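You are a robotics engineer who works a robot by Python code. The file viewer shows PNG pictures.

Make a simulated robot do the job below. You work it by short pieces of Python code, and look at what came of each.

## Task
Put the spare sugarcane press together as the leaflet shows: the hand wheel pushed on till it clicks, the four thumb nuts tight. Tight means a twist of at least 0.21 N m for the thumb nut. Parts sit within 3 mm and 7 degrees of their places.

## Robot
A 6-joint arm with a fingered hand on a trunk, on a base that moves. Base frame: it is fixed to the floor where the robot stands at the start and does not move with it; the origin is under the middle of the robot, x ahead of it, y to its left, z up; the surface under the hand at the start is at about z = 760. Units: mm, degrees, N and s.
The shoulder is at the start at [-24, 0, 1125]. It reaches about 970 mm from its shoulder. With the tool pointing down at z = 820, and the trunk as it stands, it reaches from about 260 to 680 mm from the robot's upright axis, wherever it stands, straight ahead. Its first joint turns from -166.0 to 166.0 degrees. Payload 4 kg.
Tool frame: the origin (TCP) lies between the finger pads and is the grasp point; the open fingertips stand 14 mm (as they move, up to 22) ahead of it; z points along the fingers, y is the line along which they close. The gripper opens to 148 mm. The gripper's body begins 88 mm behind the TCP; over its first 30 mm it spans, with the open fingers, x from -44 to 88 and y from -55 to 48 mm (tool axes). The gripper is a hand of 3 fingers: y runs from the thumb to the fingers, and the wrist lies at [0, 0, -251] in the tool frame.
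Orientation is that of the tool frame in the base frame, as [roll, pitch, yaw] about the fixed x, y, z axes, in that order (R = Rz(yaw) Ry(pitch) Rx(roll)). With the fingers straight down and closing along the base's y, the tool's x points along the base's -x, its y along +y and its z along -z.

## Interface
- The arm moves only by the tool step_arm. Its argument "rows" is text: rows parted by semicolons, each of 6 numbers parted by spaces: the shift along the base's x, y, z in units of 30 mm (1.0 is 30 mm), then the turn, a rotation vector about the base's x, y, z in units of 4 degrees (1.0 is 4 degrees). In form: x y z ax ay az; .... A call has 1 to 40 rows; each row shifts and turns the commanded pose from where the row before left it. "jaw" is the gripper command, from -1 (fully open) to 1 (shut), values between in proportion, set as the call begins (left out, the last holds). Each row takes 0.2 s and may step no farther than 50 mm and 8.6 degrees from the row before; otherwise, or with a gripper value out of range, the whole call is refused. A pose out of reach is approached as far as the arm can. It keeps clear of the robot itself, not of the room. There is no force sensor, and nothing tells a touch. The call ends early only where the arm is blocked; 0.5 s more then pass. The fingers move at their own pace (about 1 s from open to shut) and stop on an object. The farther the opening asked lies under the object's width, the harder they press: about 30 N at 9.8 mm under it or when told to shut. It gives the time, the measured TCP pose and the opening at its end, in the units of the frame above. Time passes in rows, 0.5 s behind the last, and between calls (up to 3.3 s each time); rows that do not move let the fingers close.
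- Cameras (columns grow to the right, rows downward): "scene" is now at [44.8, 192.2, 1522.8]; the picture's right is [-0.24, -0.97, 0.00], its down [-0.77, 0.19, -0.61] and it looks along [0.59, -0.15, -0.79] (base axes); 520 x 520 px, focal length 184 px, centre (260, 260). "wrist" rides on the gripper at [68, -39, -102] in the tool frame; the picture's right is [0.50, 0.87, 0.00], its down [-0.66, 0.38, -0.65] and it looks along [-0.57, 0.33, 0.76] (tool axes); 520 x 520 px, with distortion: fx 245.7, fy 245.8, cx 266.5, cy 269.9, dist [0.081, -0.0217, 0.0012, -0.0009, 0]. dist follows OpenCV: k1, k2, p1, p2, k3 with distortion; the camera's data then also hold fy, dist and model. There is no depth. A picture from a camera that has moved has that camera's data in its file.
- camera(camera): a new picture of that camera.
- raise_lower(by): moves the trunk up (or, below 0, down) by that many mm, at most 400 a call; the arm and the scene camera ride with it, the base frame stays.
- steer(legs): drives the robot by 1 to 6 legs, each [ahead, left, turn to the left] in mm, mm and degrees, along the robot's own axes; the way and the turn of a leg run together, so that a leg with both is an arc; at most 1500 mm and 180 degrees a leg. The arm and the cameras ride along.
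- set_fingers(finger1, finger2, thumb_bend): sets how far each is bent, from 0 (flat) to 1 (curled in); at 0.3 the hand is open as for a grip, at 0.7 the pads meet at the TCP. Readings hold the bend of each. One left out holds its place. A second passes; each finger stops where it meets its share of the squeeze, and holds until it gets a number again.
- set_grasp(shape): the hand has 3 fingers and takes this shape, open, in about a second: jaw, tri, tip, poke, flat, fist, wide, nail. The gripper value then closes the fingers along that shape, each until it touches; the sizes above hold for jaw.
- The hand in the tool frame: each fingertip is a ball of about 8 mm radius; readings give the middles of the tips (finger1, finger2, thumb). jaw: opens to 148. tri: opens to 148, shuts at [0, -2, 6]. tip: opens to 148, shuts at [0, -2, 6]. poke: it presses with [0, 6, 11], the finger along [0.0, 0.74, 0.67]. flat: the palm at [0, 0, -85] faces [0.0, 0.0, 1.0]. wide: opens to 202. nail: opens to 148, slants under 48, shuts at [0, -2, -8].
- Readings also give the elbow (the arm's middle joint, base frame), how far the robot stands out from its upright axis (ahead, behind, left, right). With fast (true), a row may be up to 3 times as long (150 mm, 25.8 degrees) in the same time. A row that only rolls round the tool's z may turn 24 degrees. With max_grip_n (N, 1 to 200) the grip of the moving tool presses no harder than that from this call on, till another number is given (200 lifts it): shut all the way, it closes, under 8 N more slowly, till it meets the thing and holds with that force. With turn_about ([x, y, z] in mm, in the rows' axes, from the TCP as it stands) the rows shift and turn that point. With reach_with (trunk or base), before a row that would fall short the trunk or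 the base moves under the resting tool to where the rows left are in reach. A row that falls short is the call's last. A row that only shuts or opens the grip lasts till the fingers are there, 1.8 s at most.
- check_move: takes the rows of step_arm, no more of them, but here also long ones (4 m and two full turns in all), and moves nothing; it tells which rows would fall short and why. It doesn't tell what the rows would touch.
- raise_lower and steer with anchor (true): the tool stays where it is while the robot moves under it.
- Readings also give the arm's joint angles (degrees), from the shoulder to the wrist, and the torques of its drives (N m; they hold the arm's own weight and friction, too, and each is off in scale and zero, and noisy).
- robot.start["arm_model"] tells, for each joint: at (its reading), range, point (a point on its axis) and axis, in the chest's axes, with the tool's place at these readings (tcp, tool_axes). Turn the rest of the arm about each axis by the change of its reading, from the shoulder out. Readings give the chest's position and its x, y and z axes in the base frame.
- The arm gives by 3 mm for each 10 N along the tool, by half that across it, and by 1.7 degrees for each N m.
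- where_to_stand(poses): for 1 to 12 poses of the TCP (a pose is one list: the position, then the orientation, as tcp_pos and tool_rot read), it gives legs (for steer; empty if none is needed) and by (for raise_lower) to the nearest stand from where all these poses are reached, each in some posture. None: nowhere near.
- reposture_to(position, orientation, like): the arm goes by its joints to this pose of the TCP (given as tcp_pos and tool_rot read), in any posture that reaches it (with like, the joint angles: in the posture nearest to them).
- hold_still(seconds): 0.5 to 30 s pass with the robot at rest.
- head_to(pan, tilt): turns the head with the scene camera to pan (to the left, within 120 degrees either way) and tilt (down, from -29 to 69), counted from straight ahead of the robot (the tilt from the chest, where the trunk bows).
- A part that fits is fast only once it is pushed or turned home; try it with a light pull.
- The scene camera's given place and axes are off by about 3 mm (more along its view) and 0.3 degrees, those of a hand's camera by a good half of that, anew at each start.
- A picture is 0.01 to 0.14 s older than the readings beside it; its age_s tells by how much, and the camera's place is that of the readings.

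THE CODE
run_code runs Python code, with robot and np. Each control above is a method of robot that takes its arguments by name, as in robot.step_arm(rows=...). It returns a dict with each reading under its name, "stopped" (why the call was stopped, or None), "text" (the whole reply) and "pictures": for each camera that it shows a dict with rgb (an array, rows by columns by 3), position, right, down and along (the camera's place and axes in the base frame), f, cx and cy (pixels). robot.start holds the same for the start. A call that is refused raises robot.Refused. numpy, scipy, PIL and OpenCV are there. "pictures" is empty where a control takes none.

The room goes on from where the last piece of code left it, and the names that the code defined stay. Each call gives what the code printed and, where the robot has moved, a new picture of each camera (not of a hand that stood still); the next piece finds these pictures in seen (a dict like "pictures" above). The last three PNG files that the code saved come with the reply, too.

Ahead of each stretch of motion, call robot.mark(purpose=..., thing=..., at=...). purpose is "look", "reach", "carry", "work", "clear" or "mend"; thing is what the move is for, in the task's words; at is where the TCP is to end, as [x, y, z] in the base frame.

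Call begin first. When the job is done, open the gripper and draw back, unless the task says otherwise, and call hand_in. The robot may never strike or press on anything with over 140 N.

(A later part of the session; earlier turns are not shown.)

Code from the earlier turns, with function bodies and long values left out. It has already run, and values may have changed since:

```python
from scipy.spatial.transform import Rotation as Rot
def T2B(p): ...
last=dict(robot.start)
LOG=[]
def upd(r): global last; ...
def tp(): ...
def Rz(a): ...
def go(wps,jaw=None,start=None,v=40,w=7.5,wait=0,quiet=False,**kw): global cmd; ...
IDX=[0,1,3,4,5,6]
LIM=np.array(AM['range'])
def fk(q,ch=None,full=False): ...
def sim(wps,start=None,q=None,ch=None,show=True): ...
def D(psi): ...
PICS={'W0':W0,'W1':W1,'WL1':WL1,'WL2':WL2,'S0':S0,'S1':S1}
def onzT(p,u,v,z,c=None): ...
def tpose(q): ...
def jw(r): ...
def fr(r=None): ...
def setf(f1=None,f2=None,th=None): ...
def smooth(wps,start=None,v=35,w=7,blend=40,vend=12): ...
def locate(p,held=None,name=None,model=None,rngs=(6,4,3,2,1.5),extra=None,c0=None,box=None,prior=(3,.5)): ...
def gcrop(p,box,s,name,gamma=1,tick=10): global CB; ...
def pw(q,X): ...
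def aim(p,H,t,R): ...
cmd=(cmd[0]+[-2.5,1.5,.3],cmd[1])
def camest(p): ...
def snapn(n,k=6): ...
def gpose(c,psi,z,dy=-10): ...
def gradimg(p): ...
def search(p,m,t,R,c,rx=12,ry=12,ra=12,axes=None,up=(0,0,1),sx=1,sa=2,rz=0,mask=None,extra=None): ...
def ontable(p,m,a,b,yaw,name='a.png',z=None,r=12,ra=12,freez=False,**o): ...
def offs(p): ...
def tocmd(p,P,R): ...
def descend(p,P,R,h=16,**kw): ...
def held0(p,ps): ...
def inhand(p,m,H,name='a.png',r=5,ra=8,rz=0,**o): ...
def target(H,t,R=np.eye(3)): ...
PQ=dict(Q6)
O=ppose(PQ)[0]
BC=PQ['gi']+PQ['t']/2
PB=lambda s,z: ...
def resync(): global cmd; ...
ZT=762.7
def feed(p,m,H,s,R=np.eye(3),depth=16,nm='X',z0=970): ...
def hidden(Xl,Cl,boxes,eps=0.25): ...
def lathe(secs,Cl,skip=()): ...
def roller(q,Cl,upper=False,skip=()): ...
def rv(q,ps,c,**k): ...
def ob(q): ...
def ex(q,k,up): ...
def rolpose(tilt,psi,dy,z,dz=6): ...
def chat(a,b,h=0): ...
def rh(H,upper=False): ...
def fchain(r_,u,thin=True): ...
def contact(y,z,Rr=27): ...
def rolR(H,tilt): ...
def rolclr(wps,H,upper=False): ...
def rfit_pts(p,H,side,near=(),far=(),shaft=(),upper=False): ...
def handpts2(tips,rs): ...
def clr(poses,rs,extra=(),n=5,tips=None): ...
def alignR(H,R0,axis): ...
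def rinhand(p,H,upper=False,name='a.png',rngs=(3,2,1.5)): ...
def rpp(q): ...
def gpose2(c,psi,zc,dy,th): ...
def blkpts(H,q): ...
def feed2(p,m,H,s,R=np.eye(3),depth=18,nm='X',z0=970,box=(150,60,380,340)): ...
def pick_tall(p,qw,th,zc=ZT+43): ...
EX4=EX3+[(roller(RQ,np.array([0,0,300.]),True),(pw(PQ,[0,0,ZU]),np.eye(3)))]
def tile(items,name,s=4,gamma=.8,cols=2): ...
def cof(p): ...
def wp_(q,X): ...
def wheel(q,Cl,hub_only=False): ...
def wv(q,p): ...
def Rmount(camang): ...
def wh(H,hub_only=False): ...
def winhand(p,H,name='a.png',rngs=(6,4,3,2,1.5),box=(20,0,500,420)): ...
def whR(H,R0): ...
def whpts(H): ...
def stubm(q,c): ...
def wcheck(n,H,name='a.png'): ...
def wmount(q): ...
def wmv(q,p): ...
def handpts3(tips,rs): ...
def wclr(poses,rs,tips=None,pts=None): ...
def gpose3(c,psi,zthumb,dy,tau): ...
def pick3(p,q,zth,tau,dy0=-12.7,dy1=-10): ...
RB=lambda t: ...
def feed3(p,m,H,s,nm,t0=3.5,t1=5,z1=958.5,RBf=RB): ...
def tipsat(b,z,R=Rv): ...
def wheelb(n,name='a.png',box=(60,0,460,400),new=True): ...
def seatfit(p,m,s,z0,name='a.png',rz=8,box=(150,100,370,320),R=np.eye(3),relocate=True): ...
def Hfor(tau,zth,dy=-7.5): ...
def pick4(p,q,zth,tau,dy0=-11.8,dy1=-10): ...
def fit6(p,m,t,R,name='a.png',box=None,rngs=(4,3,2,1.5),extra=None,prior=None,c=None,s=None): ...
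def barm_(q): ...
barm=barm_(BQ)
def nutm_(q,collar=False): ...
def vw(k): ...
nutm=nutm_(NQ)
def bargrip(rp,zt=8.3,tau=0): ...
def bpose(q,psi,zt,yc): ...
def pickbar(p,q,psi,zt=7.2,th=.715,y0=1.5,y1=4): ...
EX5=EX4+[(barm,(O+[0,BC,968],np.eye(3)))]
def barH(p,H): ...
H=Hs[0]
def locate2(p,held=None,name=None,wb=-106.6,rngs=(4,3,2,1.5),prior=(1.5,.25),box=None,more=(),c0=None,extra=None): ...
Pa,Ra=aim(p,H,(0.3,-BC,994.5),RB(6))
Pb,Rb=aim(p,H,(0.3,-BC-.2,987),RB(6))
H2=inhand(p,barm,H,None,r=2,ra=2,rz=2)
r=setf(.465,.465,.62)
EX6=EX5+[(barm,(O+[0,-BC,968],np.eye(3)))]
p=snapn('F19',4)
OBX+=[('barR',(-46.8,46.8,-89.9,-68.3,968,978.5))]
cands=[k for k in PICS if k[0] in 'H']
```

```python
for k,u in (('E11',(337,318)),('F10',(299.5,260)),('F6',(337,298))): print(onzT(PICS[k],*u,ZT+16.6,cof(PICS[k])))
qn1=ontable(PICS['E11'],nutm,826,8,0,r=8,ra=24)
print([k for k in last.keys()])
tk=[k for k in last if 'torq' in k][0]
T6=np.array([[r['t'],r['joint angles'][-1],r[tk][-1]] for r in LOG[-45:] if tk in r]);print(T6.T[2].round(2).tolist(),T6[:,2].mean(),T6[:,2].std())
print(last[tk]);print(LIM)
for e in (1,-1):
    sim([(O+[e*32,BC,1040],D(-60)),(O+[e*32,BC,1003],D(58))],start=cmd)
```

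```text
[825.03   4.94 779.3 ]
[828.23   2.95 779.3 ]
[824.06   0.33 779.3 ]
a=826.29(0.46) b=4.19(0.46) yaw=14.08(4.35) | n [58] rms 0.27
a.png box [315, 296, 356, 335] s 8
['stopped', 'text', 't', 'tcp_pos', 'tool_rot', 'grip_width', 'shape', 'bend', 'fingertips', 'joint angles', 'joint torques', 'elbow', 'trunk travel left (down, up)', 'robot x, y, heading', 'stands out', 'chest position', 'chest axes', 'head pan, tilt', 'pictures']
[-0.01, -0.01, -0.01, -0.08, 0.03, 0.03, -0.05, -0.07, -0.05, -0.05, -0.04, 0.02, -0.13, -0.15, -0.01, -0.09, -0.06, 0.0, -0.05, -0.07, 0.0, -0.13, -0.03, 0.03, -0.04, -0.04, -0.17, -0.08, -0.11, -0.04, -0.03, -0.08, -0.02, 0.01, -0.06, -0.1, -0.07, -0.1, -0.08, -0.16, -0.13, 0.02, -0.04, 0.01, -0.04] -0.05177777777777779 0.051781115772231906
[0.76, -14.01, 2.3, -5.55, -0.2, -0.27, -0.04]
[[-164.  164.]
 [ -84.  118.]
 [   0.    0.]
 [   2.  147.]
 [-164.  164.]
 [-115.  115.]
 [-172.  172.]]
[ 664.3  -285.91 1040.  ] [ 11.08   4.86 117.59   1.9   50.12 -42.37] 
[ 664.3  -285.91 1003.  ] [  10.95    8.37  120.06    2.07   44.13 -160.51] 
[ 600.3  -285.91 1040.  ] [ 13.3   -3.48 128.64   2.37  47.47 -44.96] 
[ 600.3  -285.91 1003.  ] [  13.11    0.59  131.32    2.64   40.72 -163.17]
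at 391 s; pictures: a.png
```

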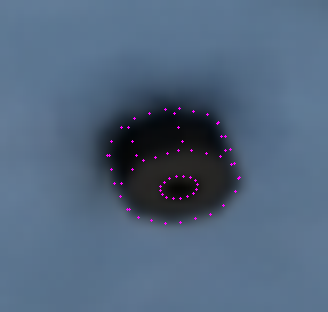

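```python
tips=np.array(last['fingertips']);rs=fr()[:,0]
Ph=np.array([826.3,4.2,ZT+11.5+6]);Rh=D(57)
wps=[(cmd[0]+[0,7,34],cmd[1]),(np.array([670,-340,1060.]),D(-115)),(np.array([760,-130,1000.]),D(-20)),(Ph+[-4,-8,110],D(45)),(Ph+[0,0,42],Rh)]
sim(wps,start=cmd)
S=smooth(wps,cmd,45,8.4,45,10);c1=clr([(P+[1,1.4,0],R) for P,R,*_ in S],rs,tips=tips);w1=wclr([(P+[1,1.4,0],R) for P,R,*_ in S],rs,tips);print(len(S),c1,w1)
assert c1[0][1]>3 and w1[0]>3
robot.mark(purpose='reach',thing='thumb nut',at=T2B(Ph).tolist())
r=go(S,start=cmd,w=8.6,max_grip_n=12)
p=snapn('N1',4);q=ontable(p,nutm,826.3,4.2,0,r=6,ra=24)
```

```text
[ 631.12 -427.48 1029.89] [ 26.62   7.   118.13  -7.66  44.71  69.01] 
[ 670. -340. 1060.] [ 18.64   5.96 112.51   2.98  54.37   4.6 ] 
[ 760. -130. 1000.] [ -9.91  20.5  100.95  -1.67  51.08 -59.3 ] 
[822.3  -3.8 890.2] [ -20.82   42.46   81.54   -3.57   48.95 -112.17] 
[826.3   4.2 822.2] [ -21.09   50.12   79.09   -3.94   43.78 -123.4 ] 
34 [('stud/tip', 9.4), ('barR/tip', 15.5), ('blueR/tip', 24.0), ('post/tip', 27.0), ('stud/mid', 29.4)] (7.6, 'tip', [45.0, -94.0, 1003.0])
t 398.2 tcpT [826.36   6.3  823.  ] rotT [ 179.1   -0.5 -123.1] w 52.3 J [-21.2, 50.7, 0.0, 77.5, -3.3, 45.6, -123.7] base [ 287.61 -211.99] 16.7 chest [ 234.88 -211.31 1129.5 ] [-275.0, 42.0]
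  err [0.06 2.1  0.8 ] [ 0.07  1.03 -0.1 ]
N1 cam-cmd [1.79 1.82 1.69] [0.03, 0.83, 0.06] read-cmd [0.06 2.1  0.8 ] fk-cmd [0.83 3.23 1.36] mean [0.56 2.38 1.28]
a=825.70(0.06) b=6.27(0.06) yaw=13.78(0.64) | n [271] rms 0.25
a.png box [230, 166, 300, 240] s 8
at 398 s; pictures: scene, wrist, a.png
```

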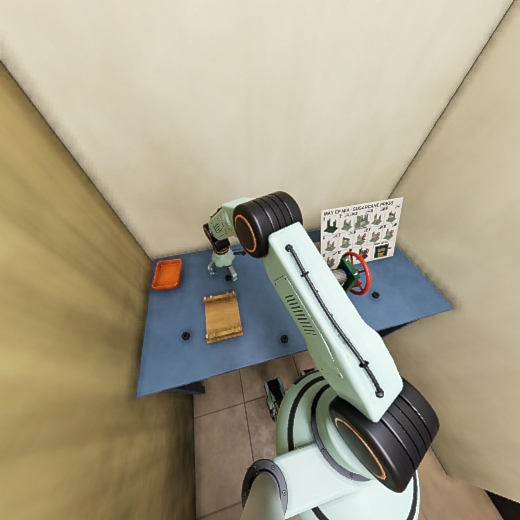

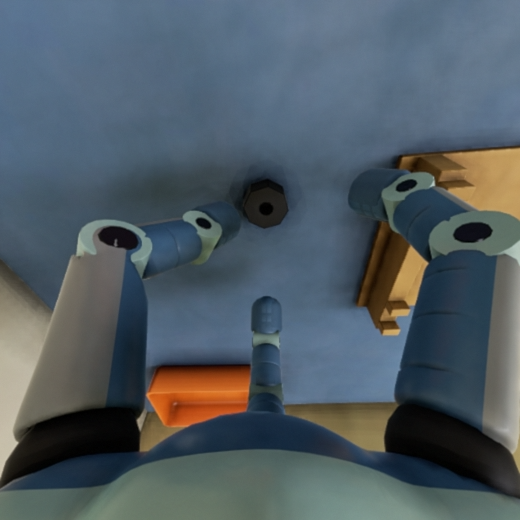

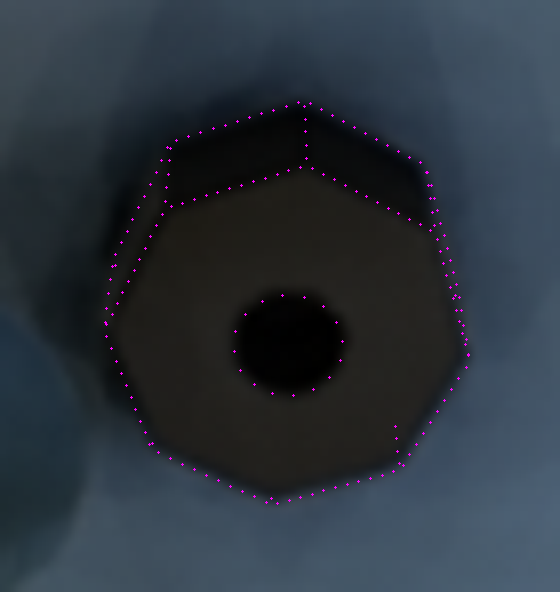

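```python
def picknut(p,q,psi0,zt=10.6,r0=27,N=12):
    psi=psi0+((q['yaw']-psi0+22.5)%45-22.5)
    Pg,Rg=tocmd(p,np.array([q['a'],q['b'],ZT+zt+6]),D(psi));print('psi',psi)
    r=go([(Pg+[0,0,20],Rg,12),(Pg+[0,0,3],Rg,9),(Pg,Rg,3)],start=cmd,jaw=jw(r0),max_grip_n=N);print(r['fingertips'])
    r=go([(Pg,Rg)],start=cmd,jaw=1,quiet=True);print(r['bend'],r['fingertips'],r['grip_width'],r['t'])
picknut(p,q,57)
p=snapn('N2');H0=held0(p,tpose(q));print(H0[0]);H=inhand(p,nutm,H0,r=3,ra=6,rz=2)
```

```text
psi 58.779773811289
t 399.8 tcpT [826.     5.78 779.1 ] rotT [ 179.6   -0.3 -121.7] w 38.5 J [-21.2, 55.2, 0.0, 76.7, -4.0, 41.5, -124.6] base [ 287.61 -211.99] 16.7 chest [ 234.79 -211.28 1129.5 ] [-275.0, 42.0]
  err [0.87 1.9  1.08] [-0.02  1.08 -0.44]
[[21.5, 12.2, 4.5], [-21.1, 12.5, 4.9], [-0.5, -24.8, 4.9]]
[0.64, 0.64, 0.63] [[17.3, 9.4, 5.1], [-16.7, 10.5, 4.6], [-0.8, -19.1, 5.2]] 25.9 401.1
N2 cam-cmd [2.26 4.14 2.11] [-0.17, 0.92, -0.09] read-cmd [0.87 1.9  1.08] fk-cmd [1.02 4.07 1.63] mean [1.05 3.37 1.61]
[ 1.05 -0.09 16.93]
x=0.12(0.87) y=1.01(0.60) z=17.59(0.94) u=-0.34(1.49) v=1.21(1.70) w=0.98(1.73) | n [57] rms 0.15
a.png box [216, 191, 313, 290] s 8
H [ 0.12  1.01 17.59] [ 0.05  1.15 43.88]
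at 401 s; pictures: scene, wrist, a.png
```

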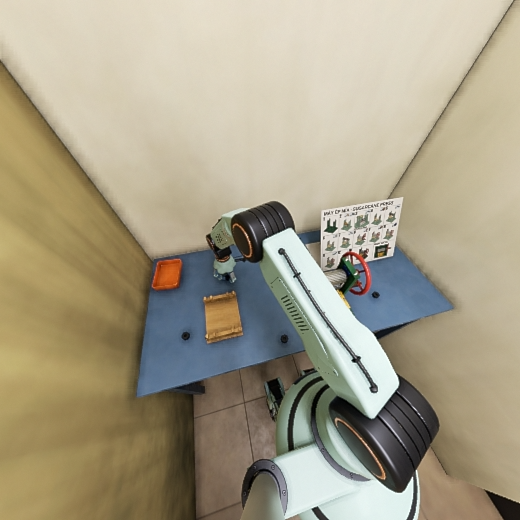

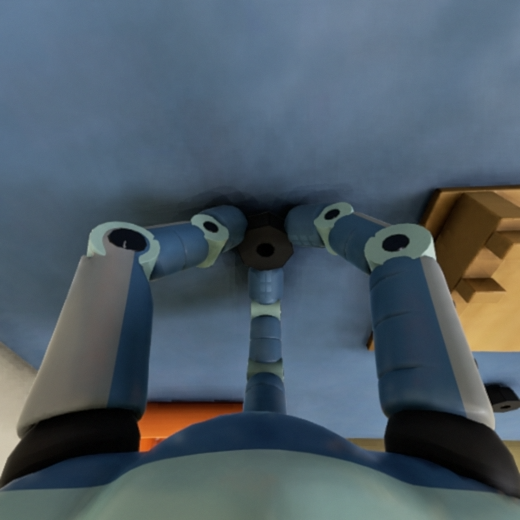

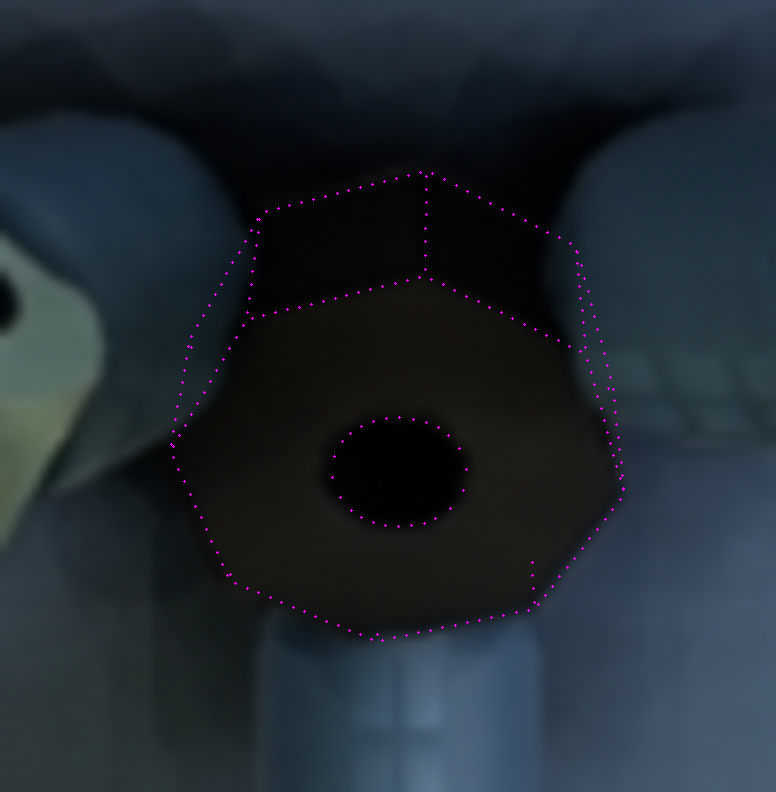

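```python
STUD={(e,s):pw(PQ,[e*PQ['sa'],s*BC,0]) for e in(1,-1) for s in(1,-1)};print(STUD)
tips=np.array(last['fingertips']);rs=fr()[:,0]
Rt=D(60);Pt=STUD[1,1]+[0,0,1001+17.3]-[2,2,0]
wps=[(cmd[0]+[0,0,55],cmd[1]),(np.array([760,-130,1000.]),Rt),(Pt+[8,18,22],Rt),(Pt+[0,0,6],Rt),(Pt,Rt)]
sim(wps,start=cmd)
S=smooth(wps,cmd,45,7,45,8);c1=clr(S,rs,tips=tips);print(len(S),c1)
robot.mark(purpose='carry',thing='thumb nut',at=T2B(Pt-[0,0,12]).tolist())
r=go(S,start=cmd,w=8.6);print(r['fingertips'])
p=snapn('N3');H=inhand(p,nutm,H,'b.png',r=2,ra=4,rz=2)
BARS=[(barm,(O+[0,BC,969.1],np.eye(3))),(barm,(O+[0,-BC,969.1],np.eye(3)))];EX6=EX4+BARS
locate(p,(nutm,H),'a.png',rngs=(5,4,3,2,1.5),prior=(1.5,.25),extra=EX6,c0=camest(p))
```

```text
{(1, 1): array([ 664.38, -285.95,    0.  ]), (1, -1): array([ 664.17, -444.19,    0.  ]), (-1, 1): array([ 600.43, -285.86,    0.  ]), (-1, -1): array([ 600.22, -444.1 ,    0.  ])}
[825.13   3.89 833.02] [ -21.25   48.54   80.33   -4.31   43.6  -124.73] 
[ 760. -130. 1000.] [  -9.9    20.51  100.94   -1.67   51.08 -139.3 ] 
[ 670.38 -269.95 1040.3 ] [   8.58    5.23  116.93    1.47   50.34 -159.62] 
[ 662.38 -287.95 1024.3 ] [  11.38    6.1   118.98    2.03   47.49 -162.83] 
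[ 662.38 -287.95 1018.3 ] [  11.36    6.67  119.38    2.06   46.52 -162.85] 
16 [('stud/tip', 16.0), ('barL/tip', 26.1), ('blueL/tip', 35.8), ('post/tip', 36.0), ('stud/mid', 39.7)]
t 404.8 tcpT [ 661.76 -286.24 1018.9 ] rotT [ 179.    -0.9 -120. ] w 25.9 J [10.7, 7.3, 0.0, 118.4, 1.3, 48.1, -161.6] base [ 287.61 -211.99] 16.7 chest [ 234.79 -211.28 1129.5 ] [-275.0, 42.0]
  err [-0.62  1.71  0.6 ] [-0.28  1.32 -0.01]
[[16.7, 9.1, 6.0], [-17.4, 9.1, 5.0], [-0.2, -19.2, 5.8]]
N3 cam-cmd [1.82 2.26 0.97] [-0.26, 1.16, -0.03] read-cmd [-0.62  1.71  0.6 ] fk-cmd [0.09 2.52 0.26] mean [0.09 2.17 0.61]
x=0.42(0.37) y=-0.32(0.36) z=16.23(0.51) u=0.42(1.34) v=-0.71(1.00) w=-0.79(0.82) | n [77] rms 0.22
b.png box [214, 191, 312, 290] s 8
H [ 0.42 -0.32 16.23] [ 0.18  0.32 43.09]
Ax=1.02(0.47) Ay=0.10(0.50) Az=0.98(0.51) Au=-0.11(0.10) Av=-0.16(0.07) Aw=0.34(0.13) | n [201] rms 0.33
tool [ 663.33 -285.89 1019.75] tool-cmd [0.95, 2.06, 1.45] [-0.29, 0.65, 0.33]
held rel press [30.82, 78.57, 1003.52] [-0.36, 0.93, 17.32]
a.png box [191, 0, 404, 290] s 4.14
at 405 s; pictures: scene, wrist, b.png, a.png
```

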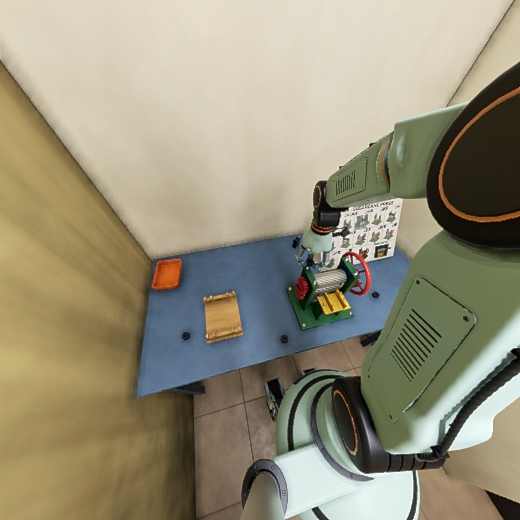

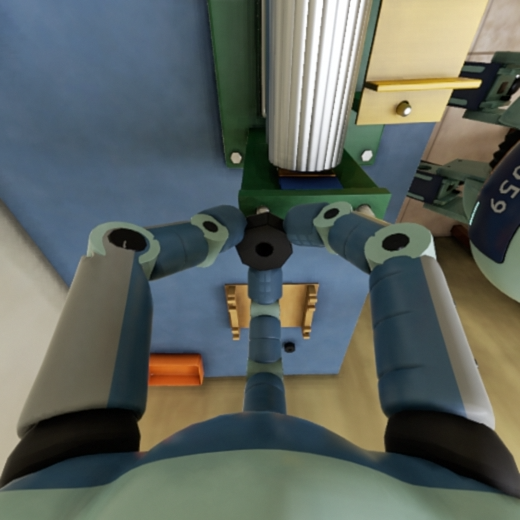

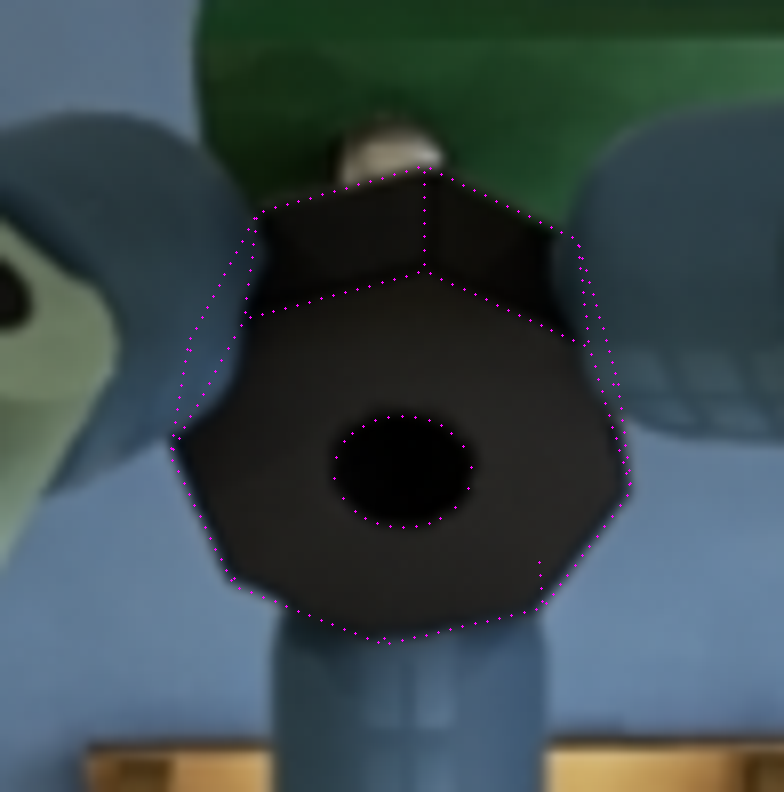

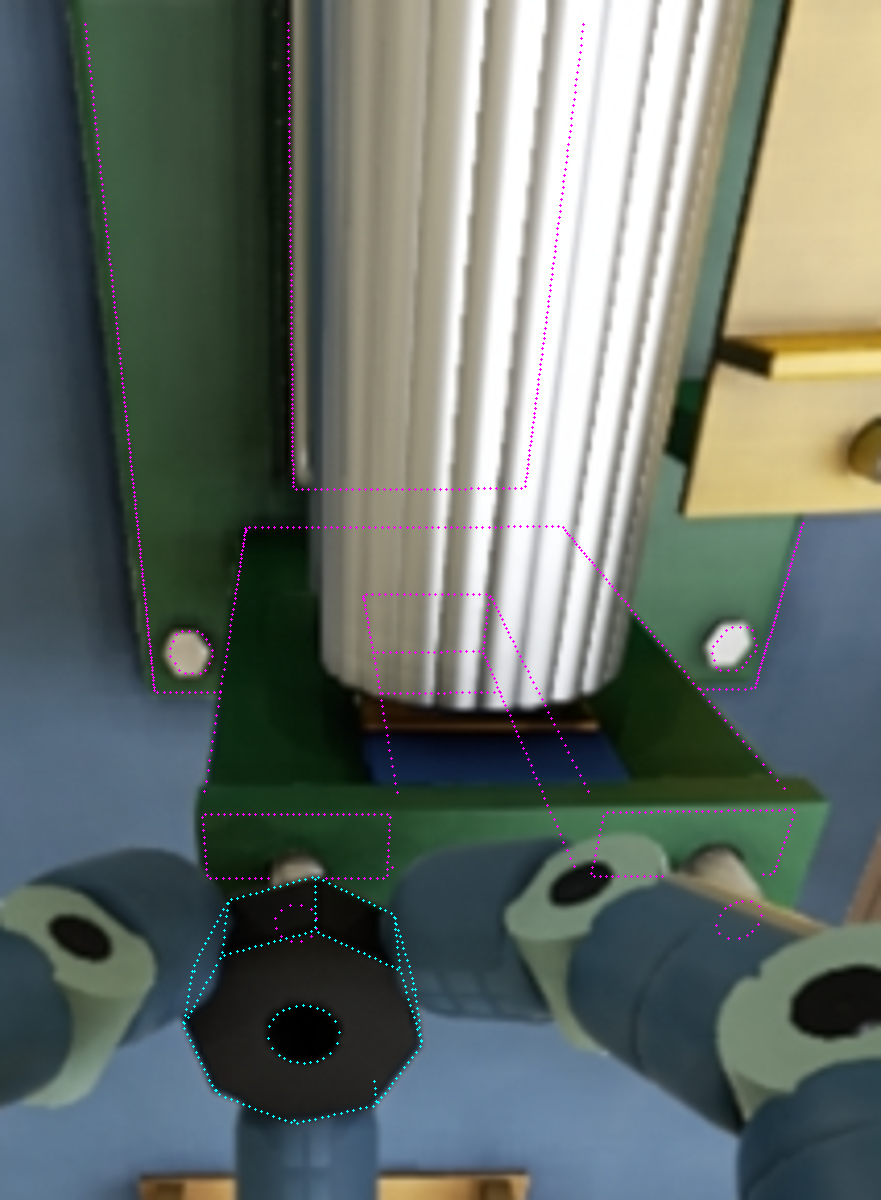

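```python
locate2(p,(nutm,H),None,wb=None,more=[(barm,(O+[0.1,78.7,969.2],np.eye(3)))],extra=EX4)
def force(r=None,ref=None):
    """external force on the hand (table frame) from the change of joint torques against a free reading"""
    r=r or last;q=np.array(r['joint angles'],float);J=[];P0,R0=fk(q)
    for i in IDX:
        qq=q.copy();qq[i]+=.05;P1,R1=fk(qq);J.append(np.r_[(P1-P0)/1000,Rot.from_matrix(R1@R0.T).as_rotvec()]/np.radians(.05))
    J=np.array(J);dt=(np.array(r['joint torques'])-np.array(ref['joint torques']))[IDX]
    return -np.linalg.lstsq(J[:,:3],dt,rcond=None)[0]
free=last
Pl,Rl=p['loc'];hp=p['hp'][0]
Rc=Rot.from_rotvec([.3,-.95,0],degrees=True).as_matrix()@cmd[1]
dxy=np.r_[(STUD[1,1]-hp)[:2],0]+[-.28,0,0];print(dxy,hp)
Pa=cmd[0]+dxy+[0,0,995-hp[2]];Pb=Pa-[0,0,5.5]
r=go([(Pa,Rc,4.5),(Pb,Rc,2)],start=cmd);print(r['fingertips'],r['joint torques'],force(r,free))
p=snapn('N4');H2=inhand(p,nutm,H,None,r=1,ra=2,rz=2)
locate2(p,(nutm,H2),'a.png',wb=None,more=[(barm,(O+[0.1,78.7,969.2],np.eye(3)))],extra=EX4,box=(190,130,410,300))
```

```text
Ax=1.15(0.41) Ay=0.31(0.28) Az=-1.41(0.33) Au=-0.02(0.07) Av=0.38(0.07) Aw=0.01(0.08) | n [182, 119] rms 0.27
tool [ 662.93 -285.51 1017.47] tool-cmd [0.54, 2.44, -0.83] [-0.2, 1.19, -0.01]
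held rel press [30.25, 78.97, 1001.25] [-0.12, 1.42, 16.99]
[1.44 0.15 0.  ] [ 662.66 -286.1  1001.25]
t 405.9 tcpT [ 664.38 -286.19 1008.2 ] rotT [ 179.6   -0.1 -120.1] w 25.9 J [10.7, 8.1, 0.0, 119.4, 2.0, 45.5, -162.1] base [ 287.61 -211.99] 16.7 chest [ 234.76 -211.38 1129.5 ] [-275.0, 42.0]
  err [0.56 1.62 1.65] [-0.19  1.35 -0.1 ]
[[16.7, 9.1, 6.0], [-17.4, 9.1, 5.0], [-0.2, -19.2, 5.8]] [0.53, -13.71, 1.96, -5.49, -0.09, -0.31, -0.06] [ 0.65  0.86 -1.63]
N4 cam-cmd [1.61 2.   2.52] [-0.25, 1.28, 0.0] read-cmd [0.56 1.62 1.65] fk-cmd [0.67 3.66 1.43] mean [0.61 2.43 1.87]
x=2.32(0.44) y=-1.34(0.32) z=14.45(0.53) u=1.08(1.13) v=2.12(1.02) w=-0.12(0.67) | n [78] rms 0.21
H [ 2.32 -1.34 14.45] [ 2.    1.93 42.96]
Ax=1.13(0.44) Ay=1.28(0.28) Az=-0.28(0.32) Au=-0.07(0.07) Av=0.33(0.07) Aw=0.09(0.08) | n [175, 123] rms 0.28
tool [ 664.87 -284.23 1008.04] tool-cmd [1.04, 3.58, 1.48] [-0.24, 1.23, 0.09]
held rel press [32.4, 78.18, 993.59] [-2.37, 1.29, 17.18]
a.png box [190, 130, 410, 300] s 5.45
at 406 s; pictures: scene, wrist, a.png
```

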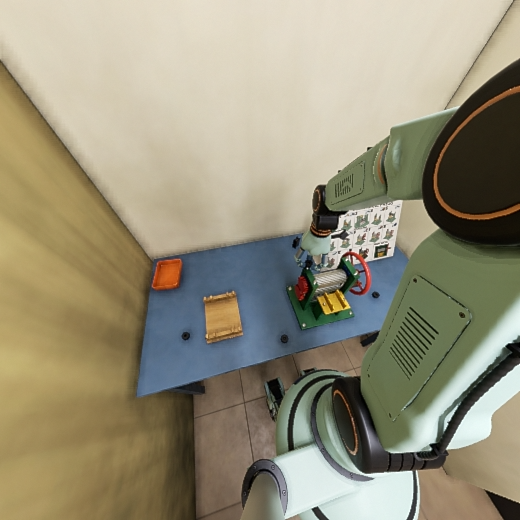

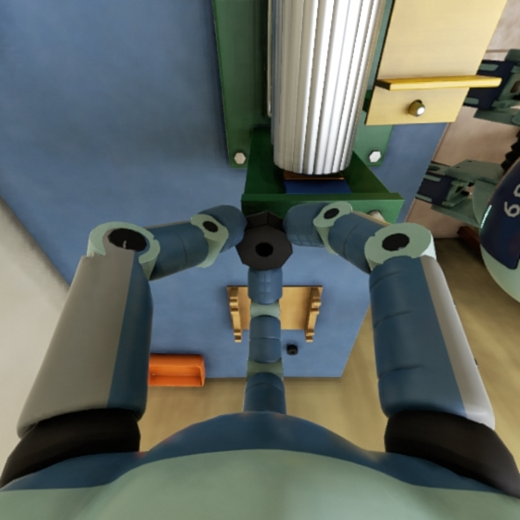

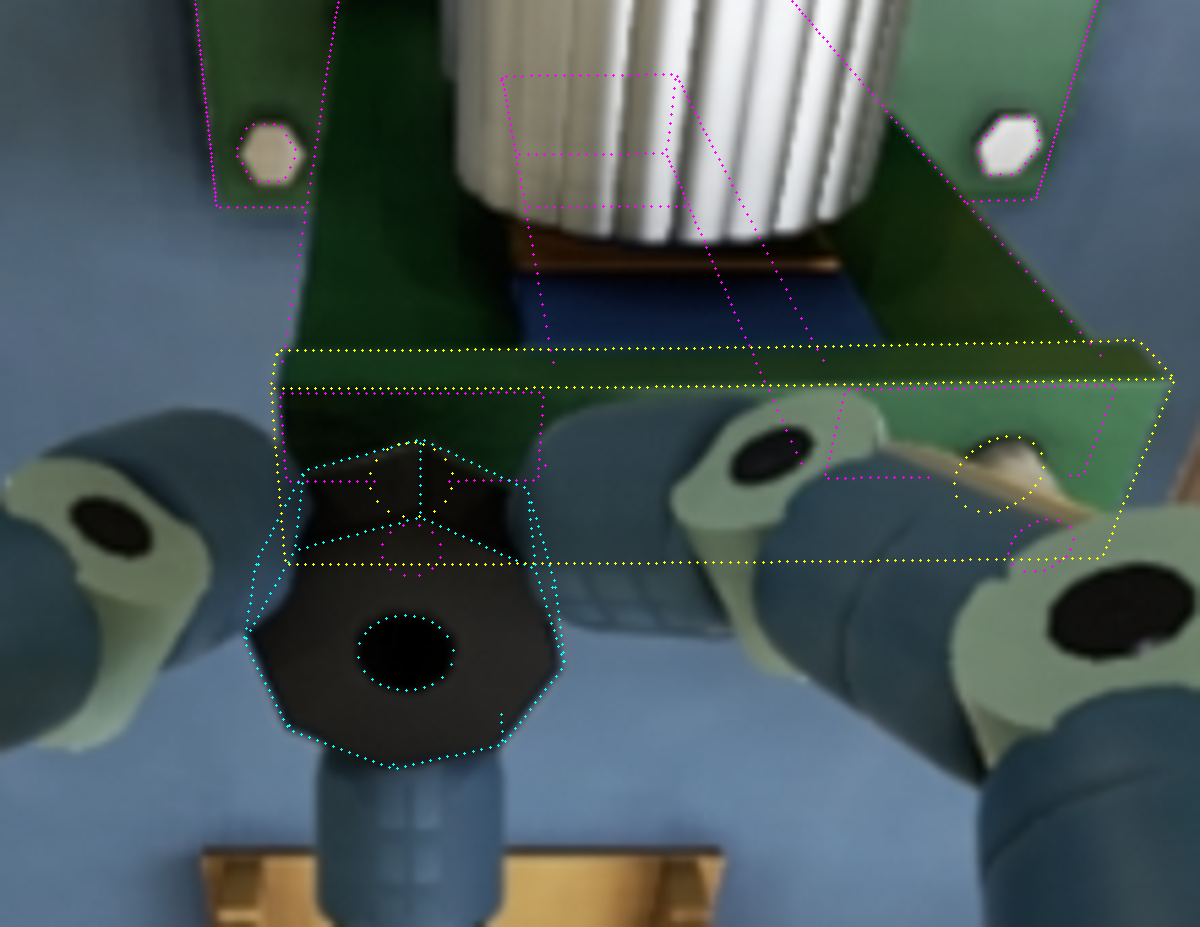

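```python
r=go([(cmd[0]-[0,0,3.5],cmd[1],1.8)],start=cmd);print(r['fingertips'],r['joint torques'],force(r,free))
p=snapn('N5',3);locate2(p,(nutm,H),'a.png',wb=None,more=[(barm,(O+[0.1,78.7,969.2],np.eye(3)))],extra=EX4,box=(190,130,410,300))
```

```text
t 406.5 tcpT [ 663.77 -285.8  1004.1 ] rotT [ 179.5   -0.1 -120.1] w 25.8 J [10.8, 8.5, 0.0, 119.6, 2.0, 44.9, -162.2] base [ 287.52 -211.96] 16.7 chest [ 234.38 -211.26 1129.5 ] [-275.0, 42.0]
  err [-0.05  2.01  1.05] [-0.14  1.43 -0.1 ]
[[17.4, 9.9, 5.9], [-17.4, 9.1, 5.0], [-0.2, -19.2, 5.8]] [0.73, -13.17, 2.61, -6.2, -0.11, -0.81, -0.09] [-1.67  1.75  0.29]
N5 cam-cmd [0.9  1.97 1.31] [-0.25, 1.27, 0.08] read-cmd [-0.05  2.01  1.05] fk-cmd [0.35 2.86 1.29] mean [0.06 2.28 1.22]
Ax=0.88(0.41) Ay=1.59(0.25) Az=-1.24(0.29) Au=-0.13(0.07) Av=0.38(0.07) Aw=-0.07(0.08) | n [188, 114] rms 0.30
tool [ 664.19 -284.16 1002.85] tool-cmd [0.36, 3.64, -0.2] [-0.3, 1.27, -0.02]
held rel press [31.76, 80.38, 986.63] [-0.19, 0.53, 16.97]
a.png box [190, 130, 410, 300] s 5.45
at 407 s; pictures: scene, wrist, a.png
```

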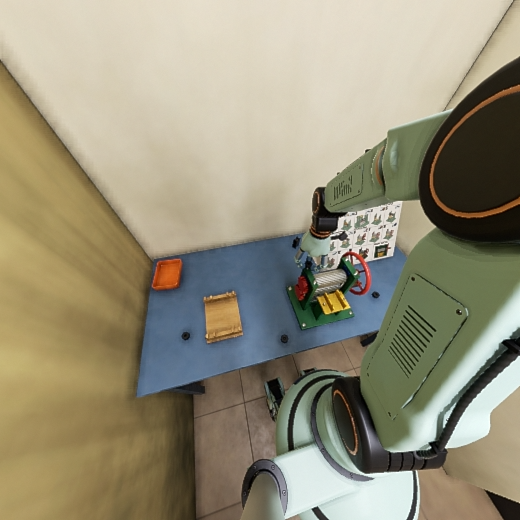

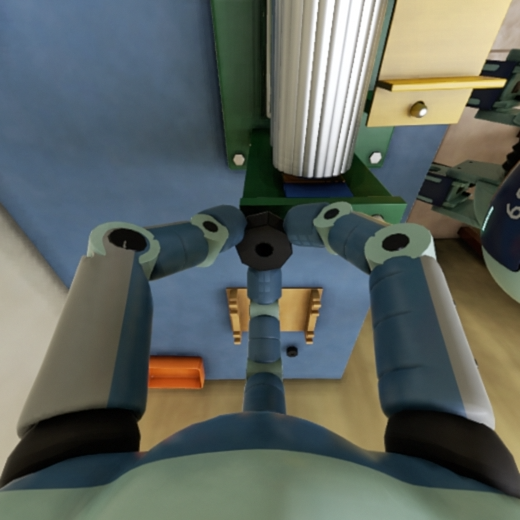

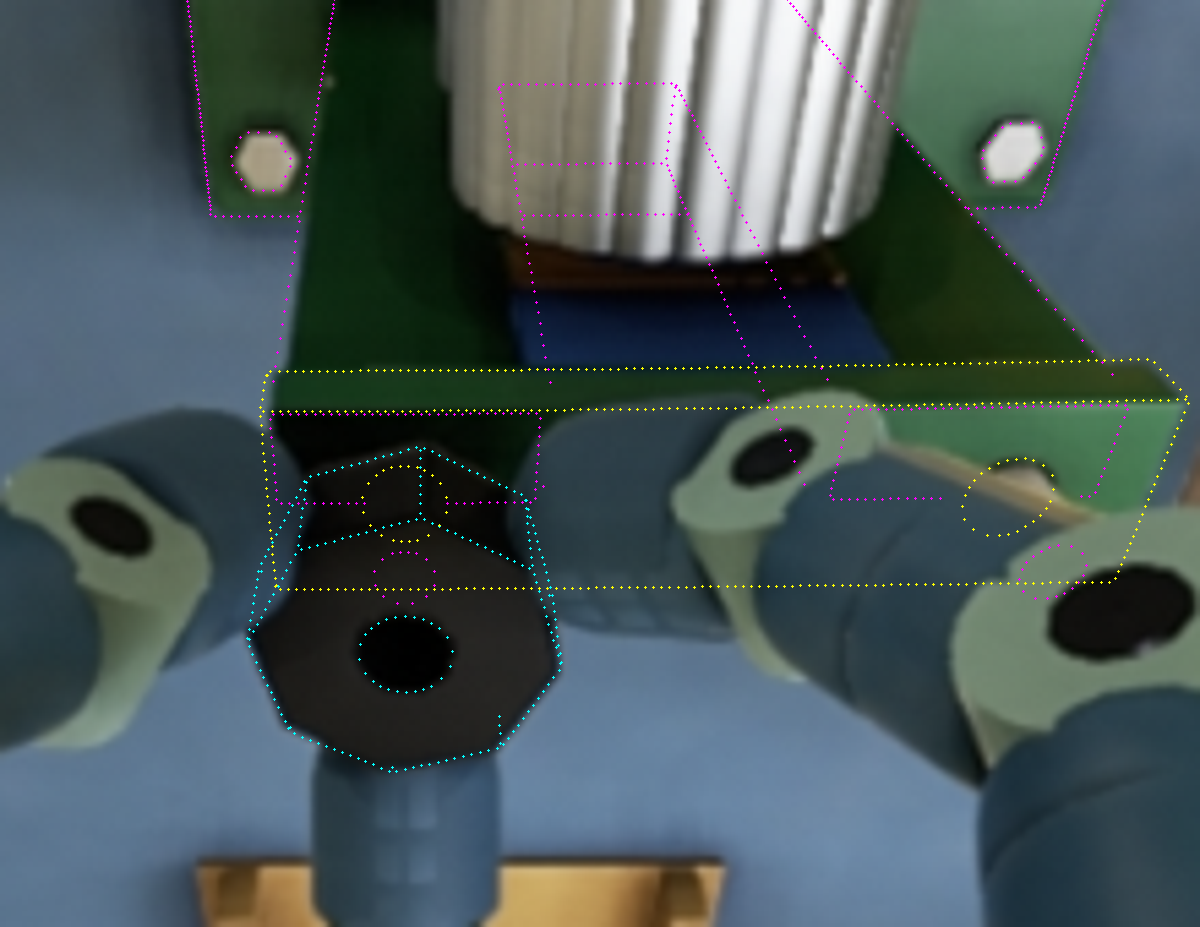

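```python
r=go([(cmd[0]-[0,0.3,4.5],cmd[1],1.6)],start=cmd);print(r['fingertips'],r['joint torques'],force(r,free))
LB=[(barm,(O+[0.1,78.7,969.2],np.eye(3)))]
p=snapn('N6',3);locate2(p,(nutm,H),'a.png',wb=None,more=LB,extra=EX4,box=(190,130,410,300))
```

```text
t 407.6 tcpT [ 662.07 -286.23  998.1 ] rotT [ 179.6   -0.1 -120.1] w 25.8 J [10.7, 8.9, 0.0, 120.2, 2.1, 43.9, -162.2] base [ 287.52 -211.96] 16.7 chest [ 234.38 -211.26 1129.5 ] [-275.0, 42.0]
  err [-1.75  1.88 -0.45] [-0.19  1.35 -0.1 ]
[[17.4, 9.9, 5.9], [-17.4, 9.1, 5.0], [-0.2, -18.7, 5.1]] [0.6, -12.66, 2.26, -6.55, -0.15, -0.71, -0.08] [-2.64  1.71  1.52]
N6 cam-cmd [-0.15  1.83  0.05] [-0.3, 1.22, -0.01] read-cmd [-1.75  1.88 -0.45] fk-cmd [-0.92  4.2   0.22] mean [-1.27  2.64 -0.06]
Ax=1.18(0.41) Ay=1.32(0.25) Az=-0.75(0.28) Au=-0.02(0.07) Av=0.32(0.07) Aw=-0.01(0.08) | n [203, 104] rms 0.30
tool [ 663.17 -284.18  997.71] tool-cmd [-0.65, 3.93, -0.85] [-0.23, 1.18, -0.02]
held rel press [30.77, 80.39, 981.48] [-0.14, 0.42, 16.97]
a.png box [190, 130, 410, 300] s 5.45
at 408 s; pictures: scene, wrist, a.png
```

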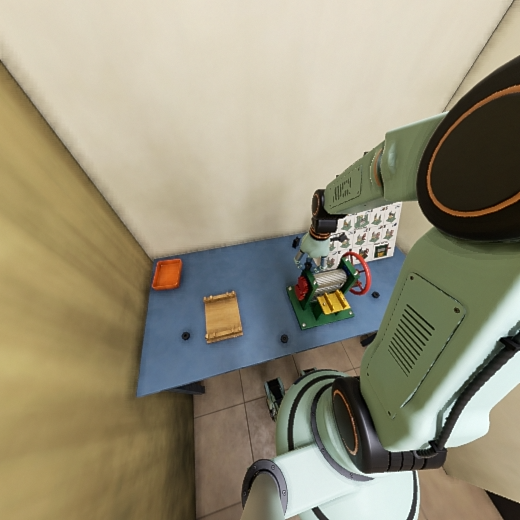

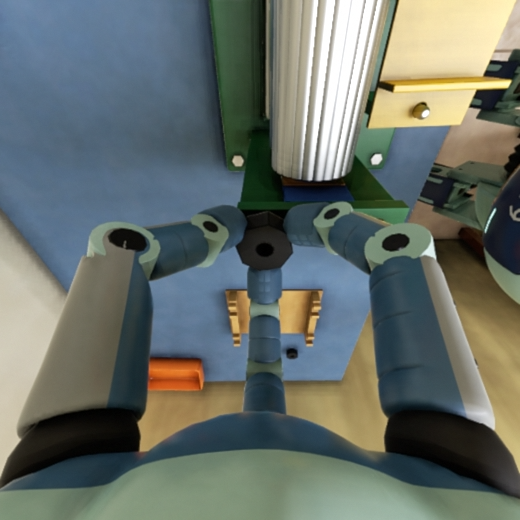

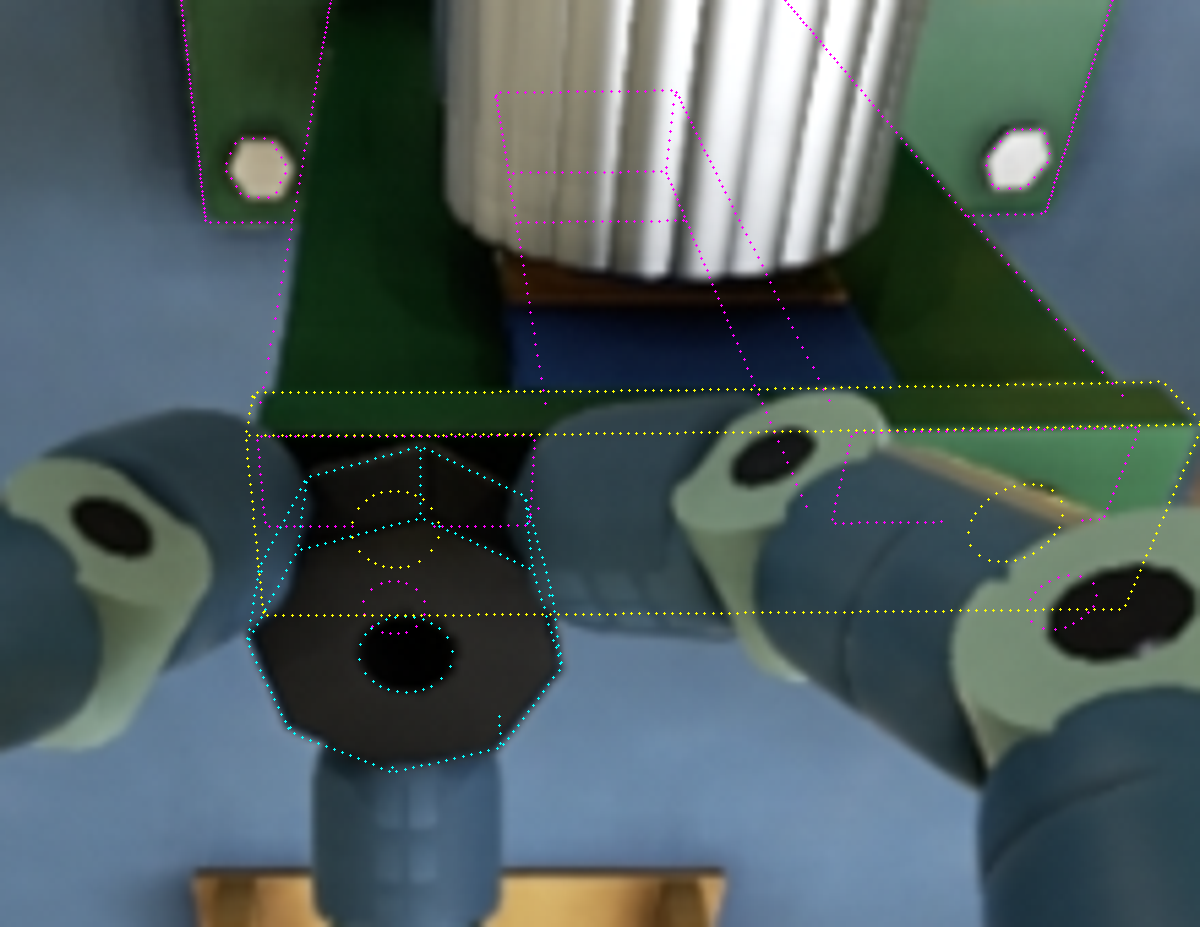

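```python
r=go([(cmd[0]+[.8,-.7,-3.5],cmd[1],1.9)],start=cmd);print(r['fingertips'],r['joint torques'],force(r,free))
p=snapn('N7',3);locate2(p,(nutm,H),'a.png',wb=None,more=LB,extra=EX4,box=(190,130,410,300))
```

```text
t 408.2 tcpT [ 662.36 -286.31  997.6 ] rotT [ 179.6   -0.1 -120.2] w 26.4 J [10.8, 9.1, 0.0, 120.0, 2.1, 43.8, -162.1] base [ 287.52 -211.96] 16.7 chest [ 232.9 -212.7 1130. ] [-275.0, 42.0]
  err [-2.26  2.49  2.55] [-0.18  1.35 -0.2 ]
[[17.4, 9.9, 5.9], [-16.4, 9.5, 5.0], [-0.2, -18.7, 5.1]] [0.34, -11.18, 2.19, -6.0, -0.17, -1.35, -0.1] [-4.28  1.59  5.91]
N7 cam-cmd [-0.6   2.45  3.05] [-0.3, 1.22, -0.05] read-cmd [-2.26  2.49  2.55] fk-cmd [-1.62  2.4   3.92] mean [-1.83  2.44  3.17]
Ax=1.62(0.41) Ay=2.26(0.26) Az=-0.83(0.28) Au=-0.15(0.06) Av=0.39(0.07) Aw=-0.10(0.08) | n [182, 103] rms 0.31
tool [ 663.87 -284.36  997.19] tool-cmd [-0.76, 4.44, 2.14] [-0.36, 1.24, -0.14]
held rel press [31.44, 80.17, 980.96] [-0.25, 0.51, 16.85]
a.png box [190, 130, 410, 300] s 5.45
at 408 s; pictures: scene, wrist, a.png
```

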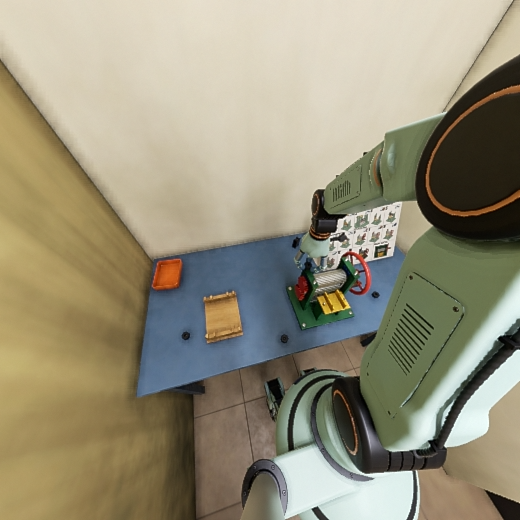

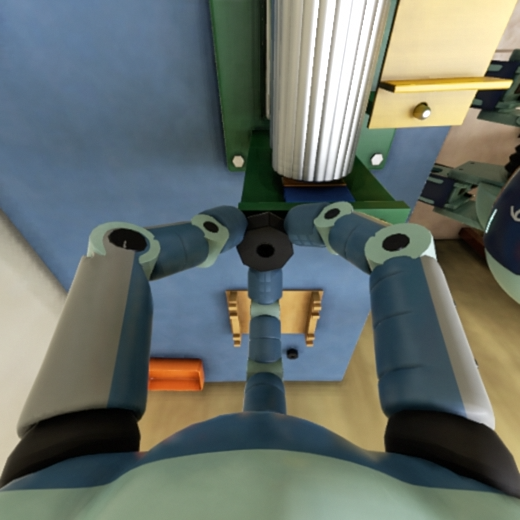

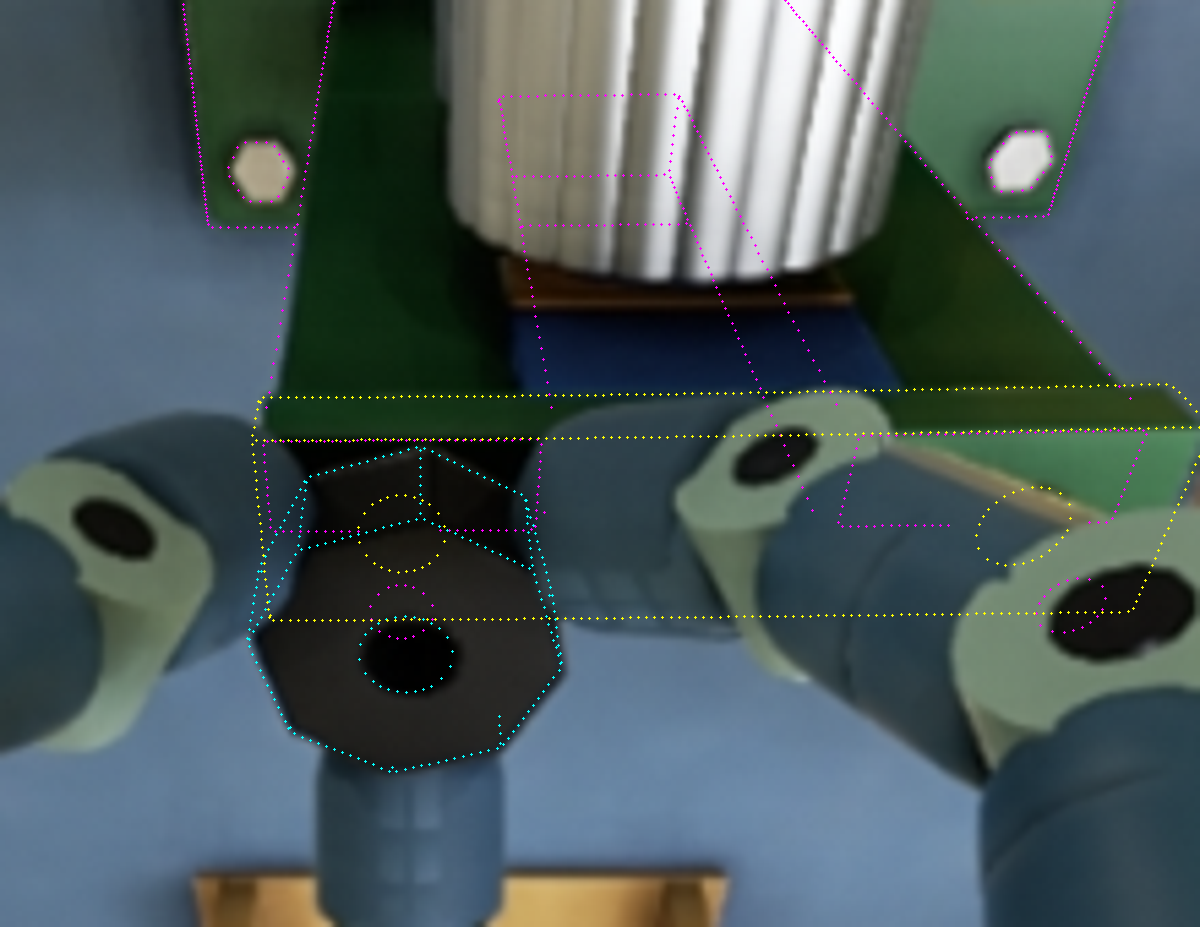

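```python
def twist(r=None):
    t=np.array((r or last)['fingertips']);a=np.degrees(np.arctan2(t[:,1],t[:,0]));return ((a-[30,150,270]+180)%360-180)
def roll(deg,step=23.5,pre=0,**kw):
    global cmd
    n=int(np.ceil(abs(deg)/step));ax=T2B(cmd[1][:,2])
    rows=[np.zeros(6)]*pre+[np.r_[0,0,0,ax*deg/n/4]]*n
    r=upd(robot.step_arm(rows='; '.join(' '.join('%.5f'%v for v in x) for x in rows),**kw))
    cmd=(cmd[0],cmd[1]@Rz(deg));P,R=tp()
    print('t',r['t'],'q6',r['joint angles'][-1],'T6',r['joint torques'][-1],'twist',twist().round(1),'r',fr()[:,0].round(1),'err',(P-cmd[0]).round(1),Rot.from_matrix(R@cmd[1].T).as_rotvec(degrees=True).round(2).tolist(),'F',force(r,free).round(1),r['stopped'])
    return r
robot.mark(purpose='work',thing='thumb nut',at=T2B(cmd[0]).tolist())
print(twist())
r=roll(94)
p=snapn('N8',3);H2=inhand(p,nutm,H,'b.png',r=1,ra=20,rz=1)
```

```text
[-0.36 -0.08 -0.61]
t 409.5 q6 -71.2 T6 -0.03 twist [-3.1  1.4 -0.3] r [21.  18.6 20.6] err [-0.   2.6  3.9] [1.17, 0.08, -0.19] F [-1.9  3.2  3.7] None
N8 cam-cmd [1.48 2.66 3.12] [1.25, 0.02, -0.05] read-cmd [-0.05  2.56  3.95] fk-cmd [-0.39  2.54  4.14] mean [0.01 2.59 3.74]
x=1.41(0.46) y=-0.62(0.35) z=15.74(0.55) u=0.69(1.10) v=-0.62(0.93) w=1.00(0.80) | n [86] rms 0.17
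b.png box [215, 189, 313, 290] s 8
H [ 1.41 -0.62 15.74] [ 0.63 -0.52 40.09]
at 409 s; pictures: scene, wrist, b.png
```

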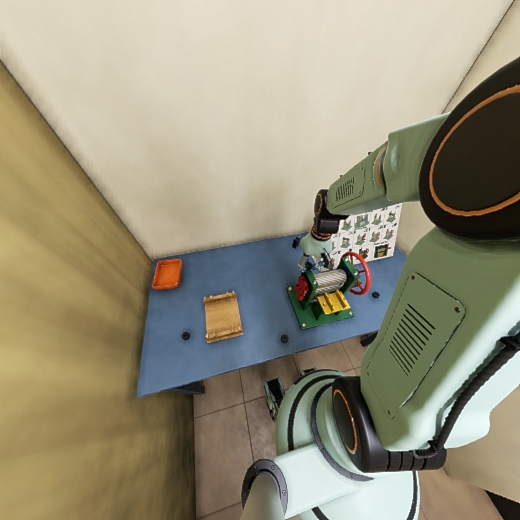

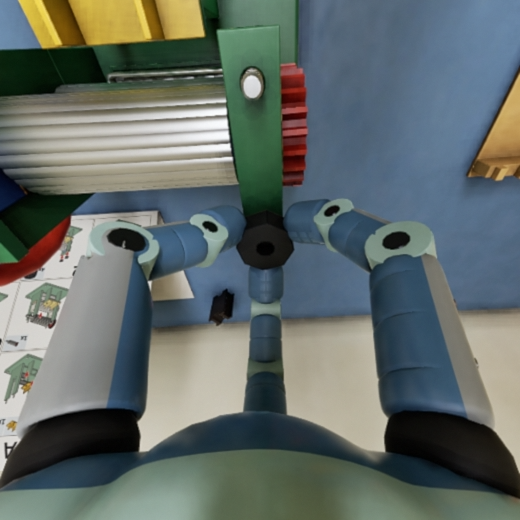

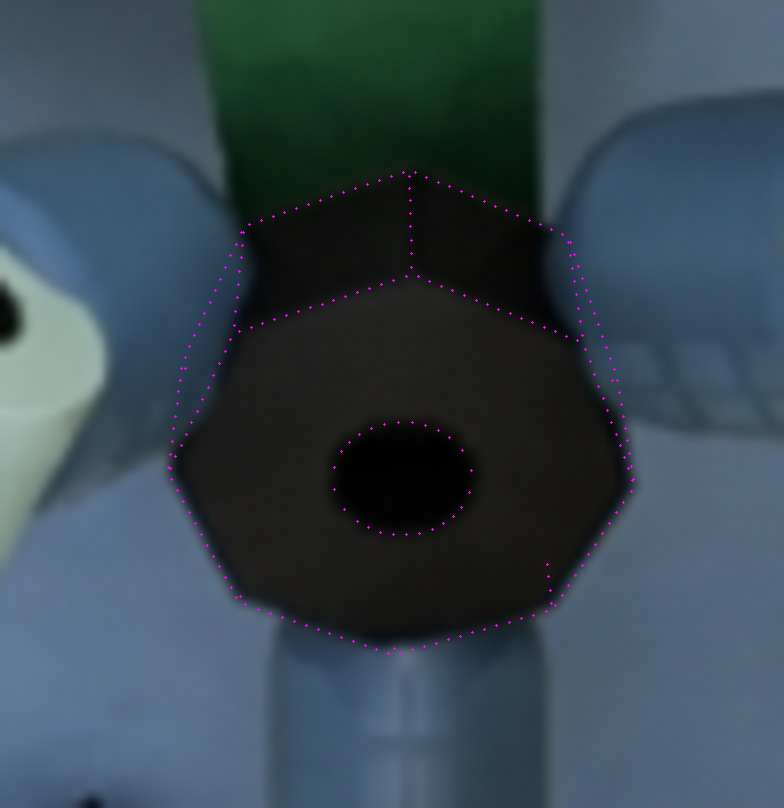

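```python
r=roll(117)
p=snapn('N9',3);H2=inhand(p,nutm,H2,'b.png',r=1,ra=20,rz=1)
```

```text
t 410.9 q6 48.2 T6 -0.03 twist [-3.   5.7 -0.6] r [18.1 20.2 20.2] err [0.2 2.  2.8] [-0.54, -0.89, -0.12] F [-4.1  0.2  5.3] None
N9 cam-cmd [1.   1.65 2.95] [-0.41, -0.84, 0.01] read-cmd [0.19 1.96 2.85] fk-cmd [-1.15  1.53  3.36] mean [-0.32  1.71  3.05]
x=1.37(0.39) y=-2.62(0.30) z=14.00(0.49) u=1.40(0.93) v=1.83(0.75) w=3.03(0.75) | n [78] rms 0.20
b.png box [211, 190, 310, 290] s 8
H [ 1.37 -2.62 14.  ] [ 2.67  0.73 45.1 ]
at 411 s; pictures: scene, wrist, b.png
```

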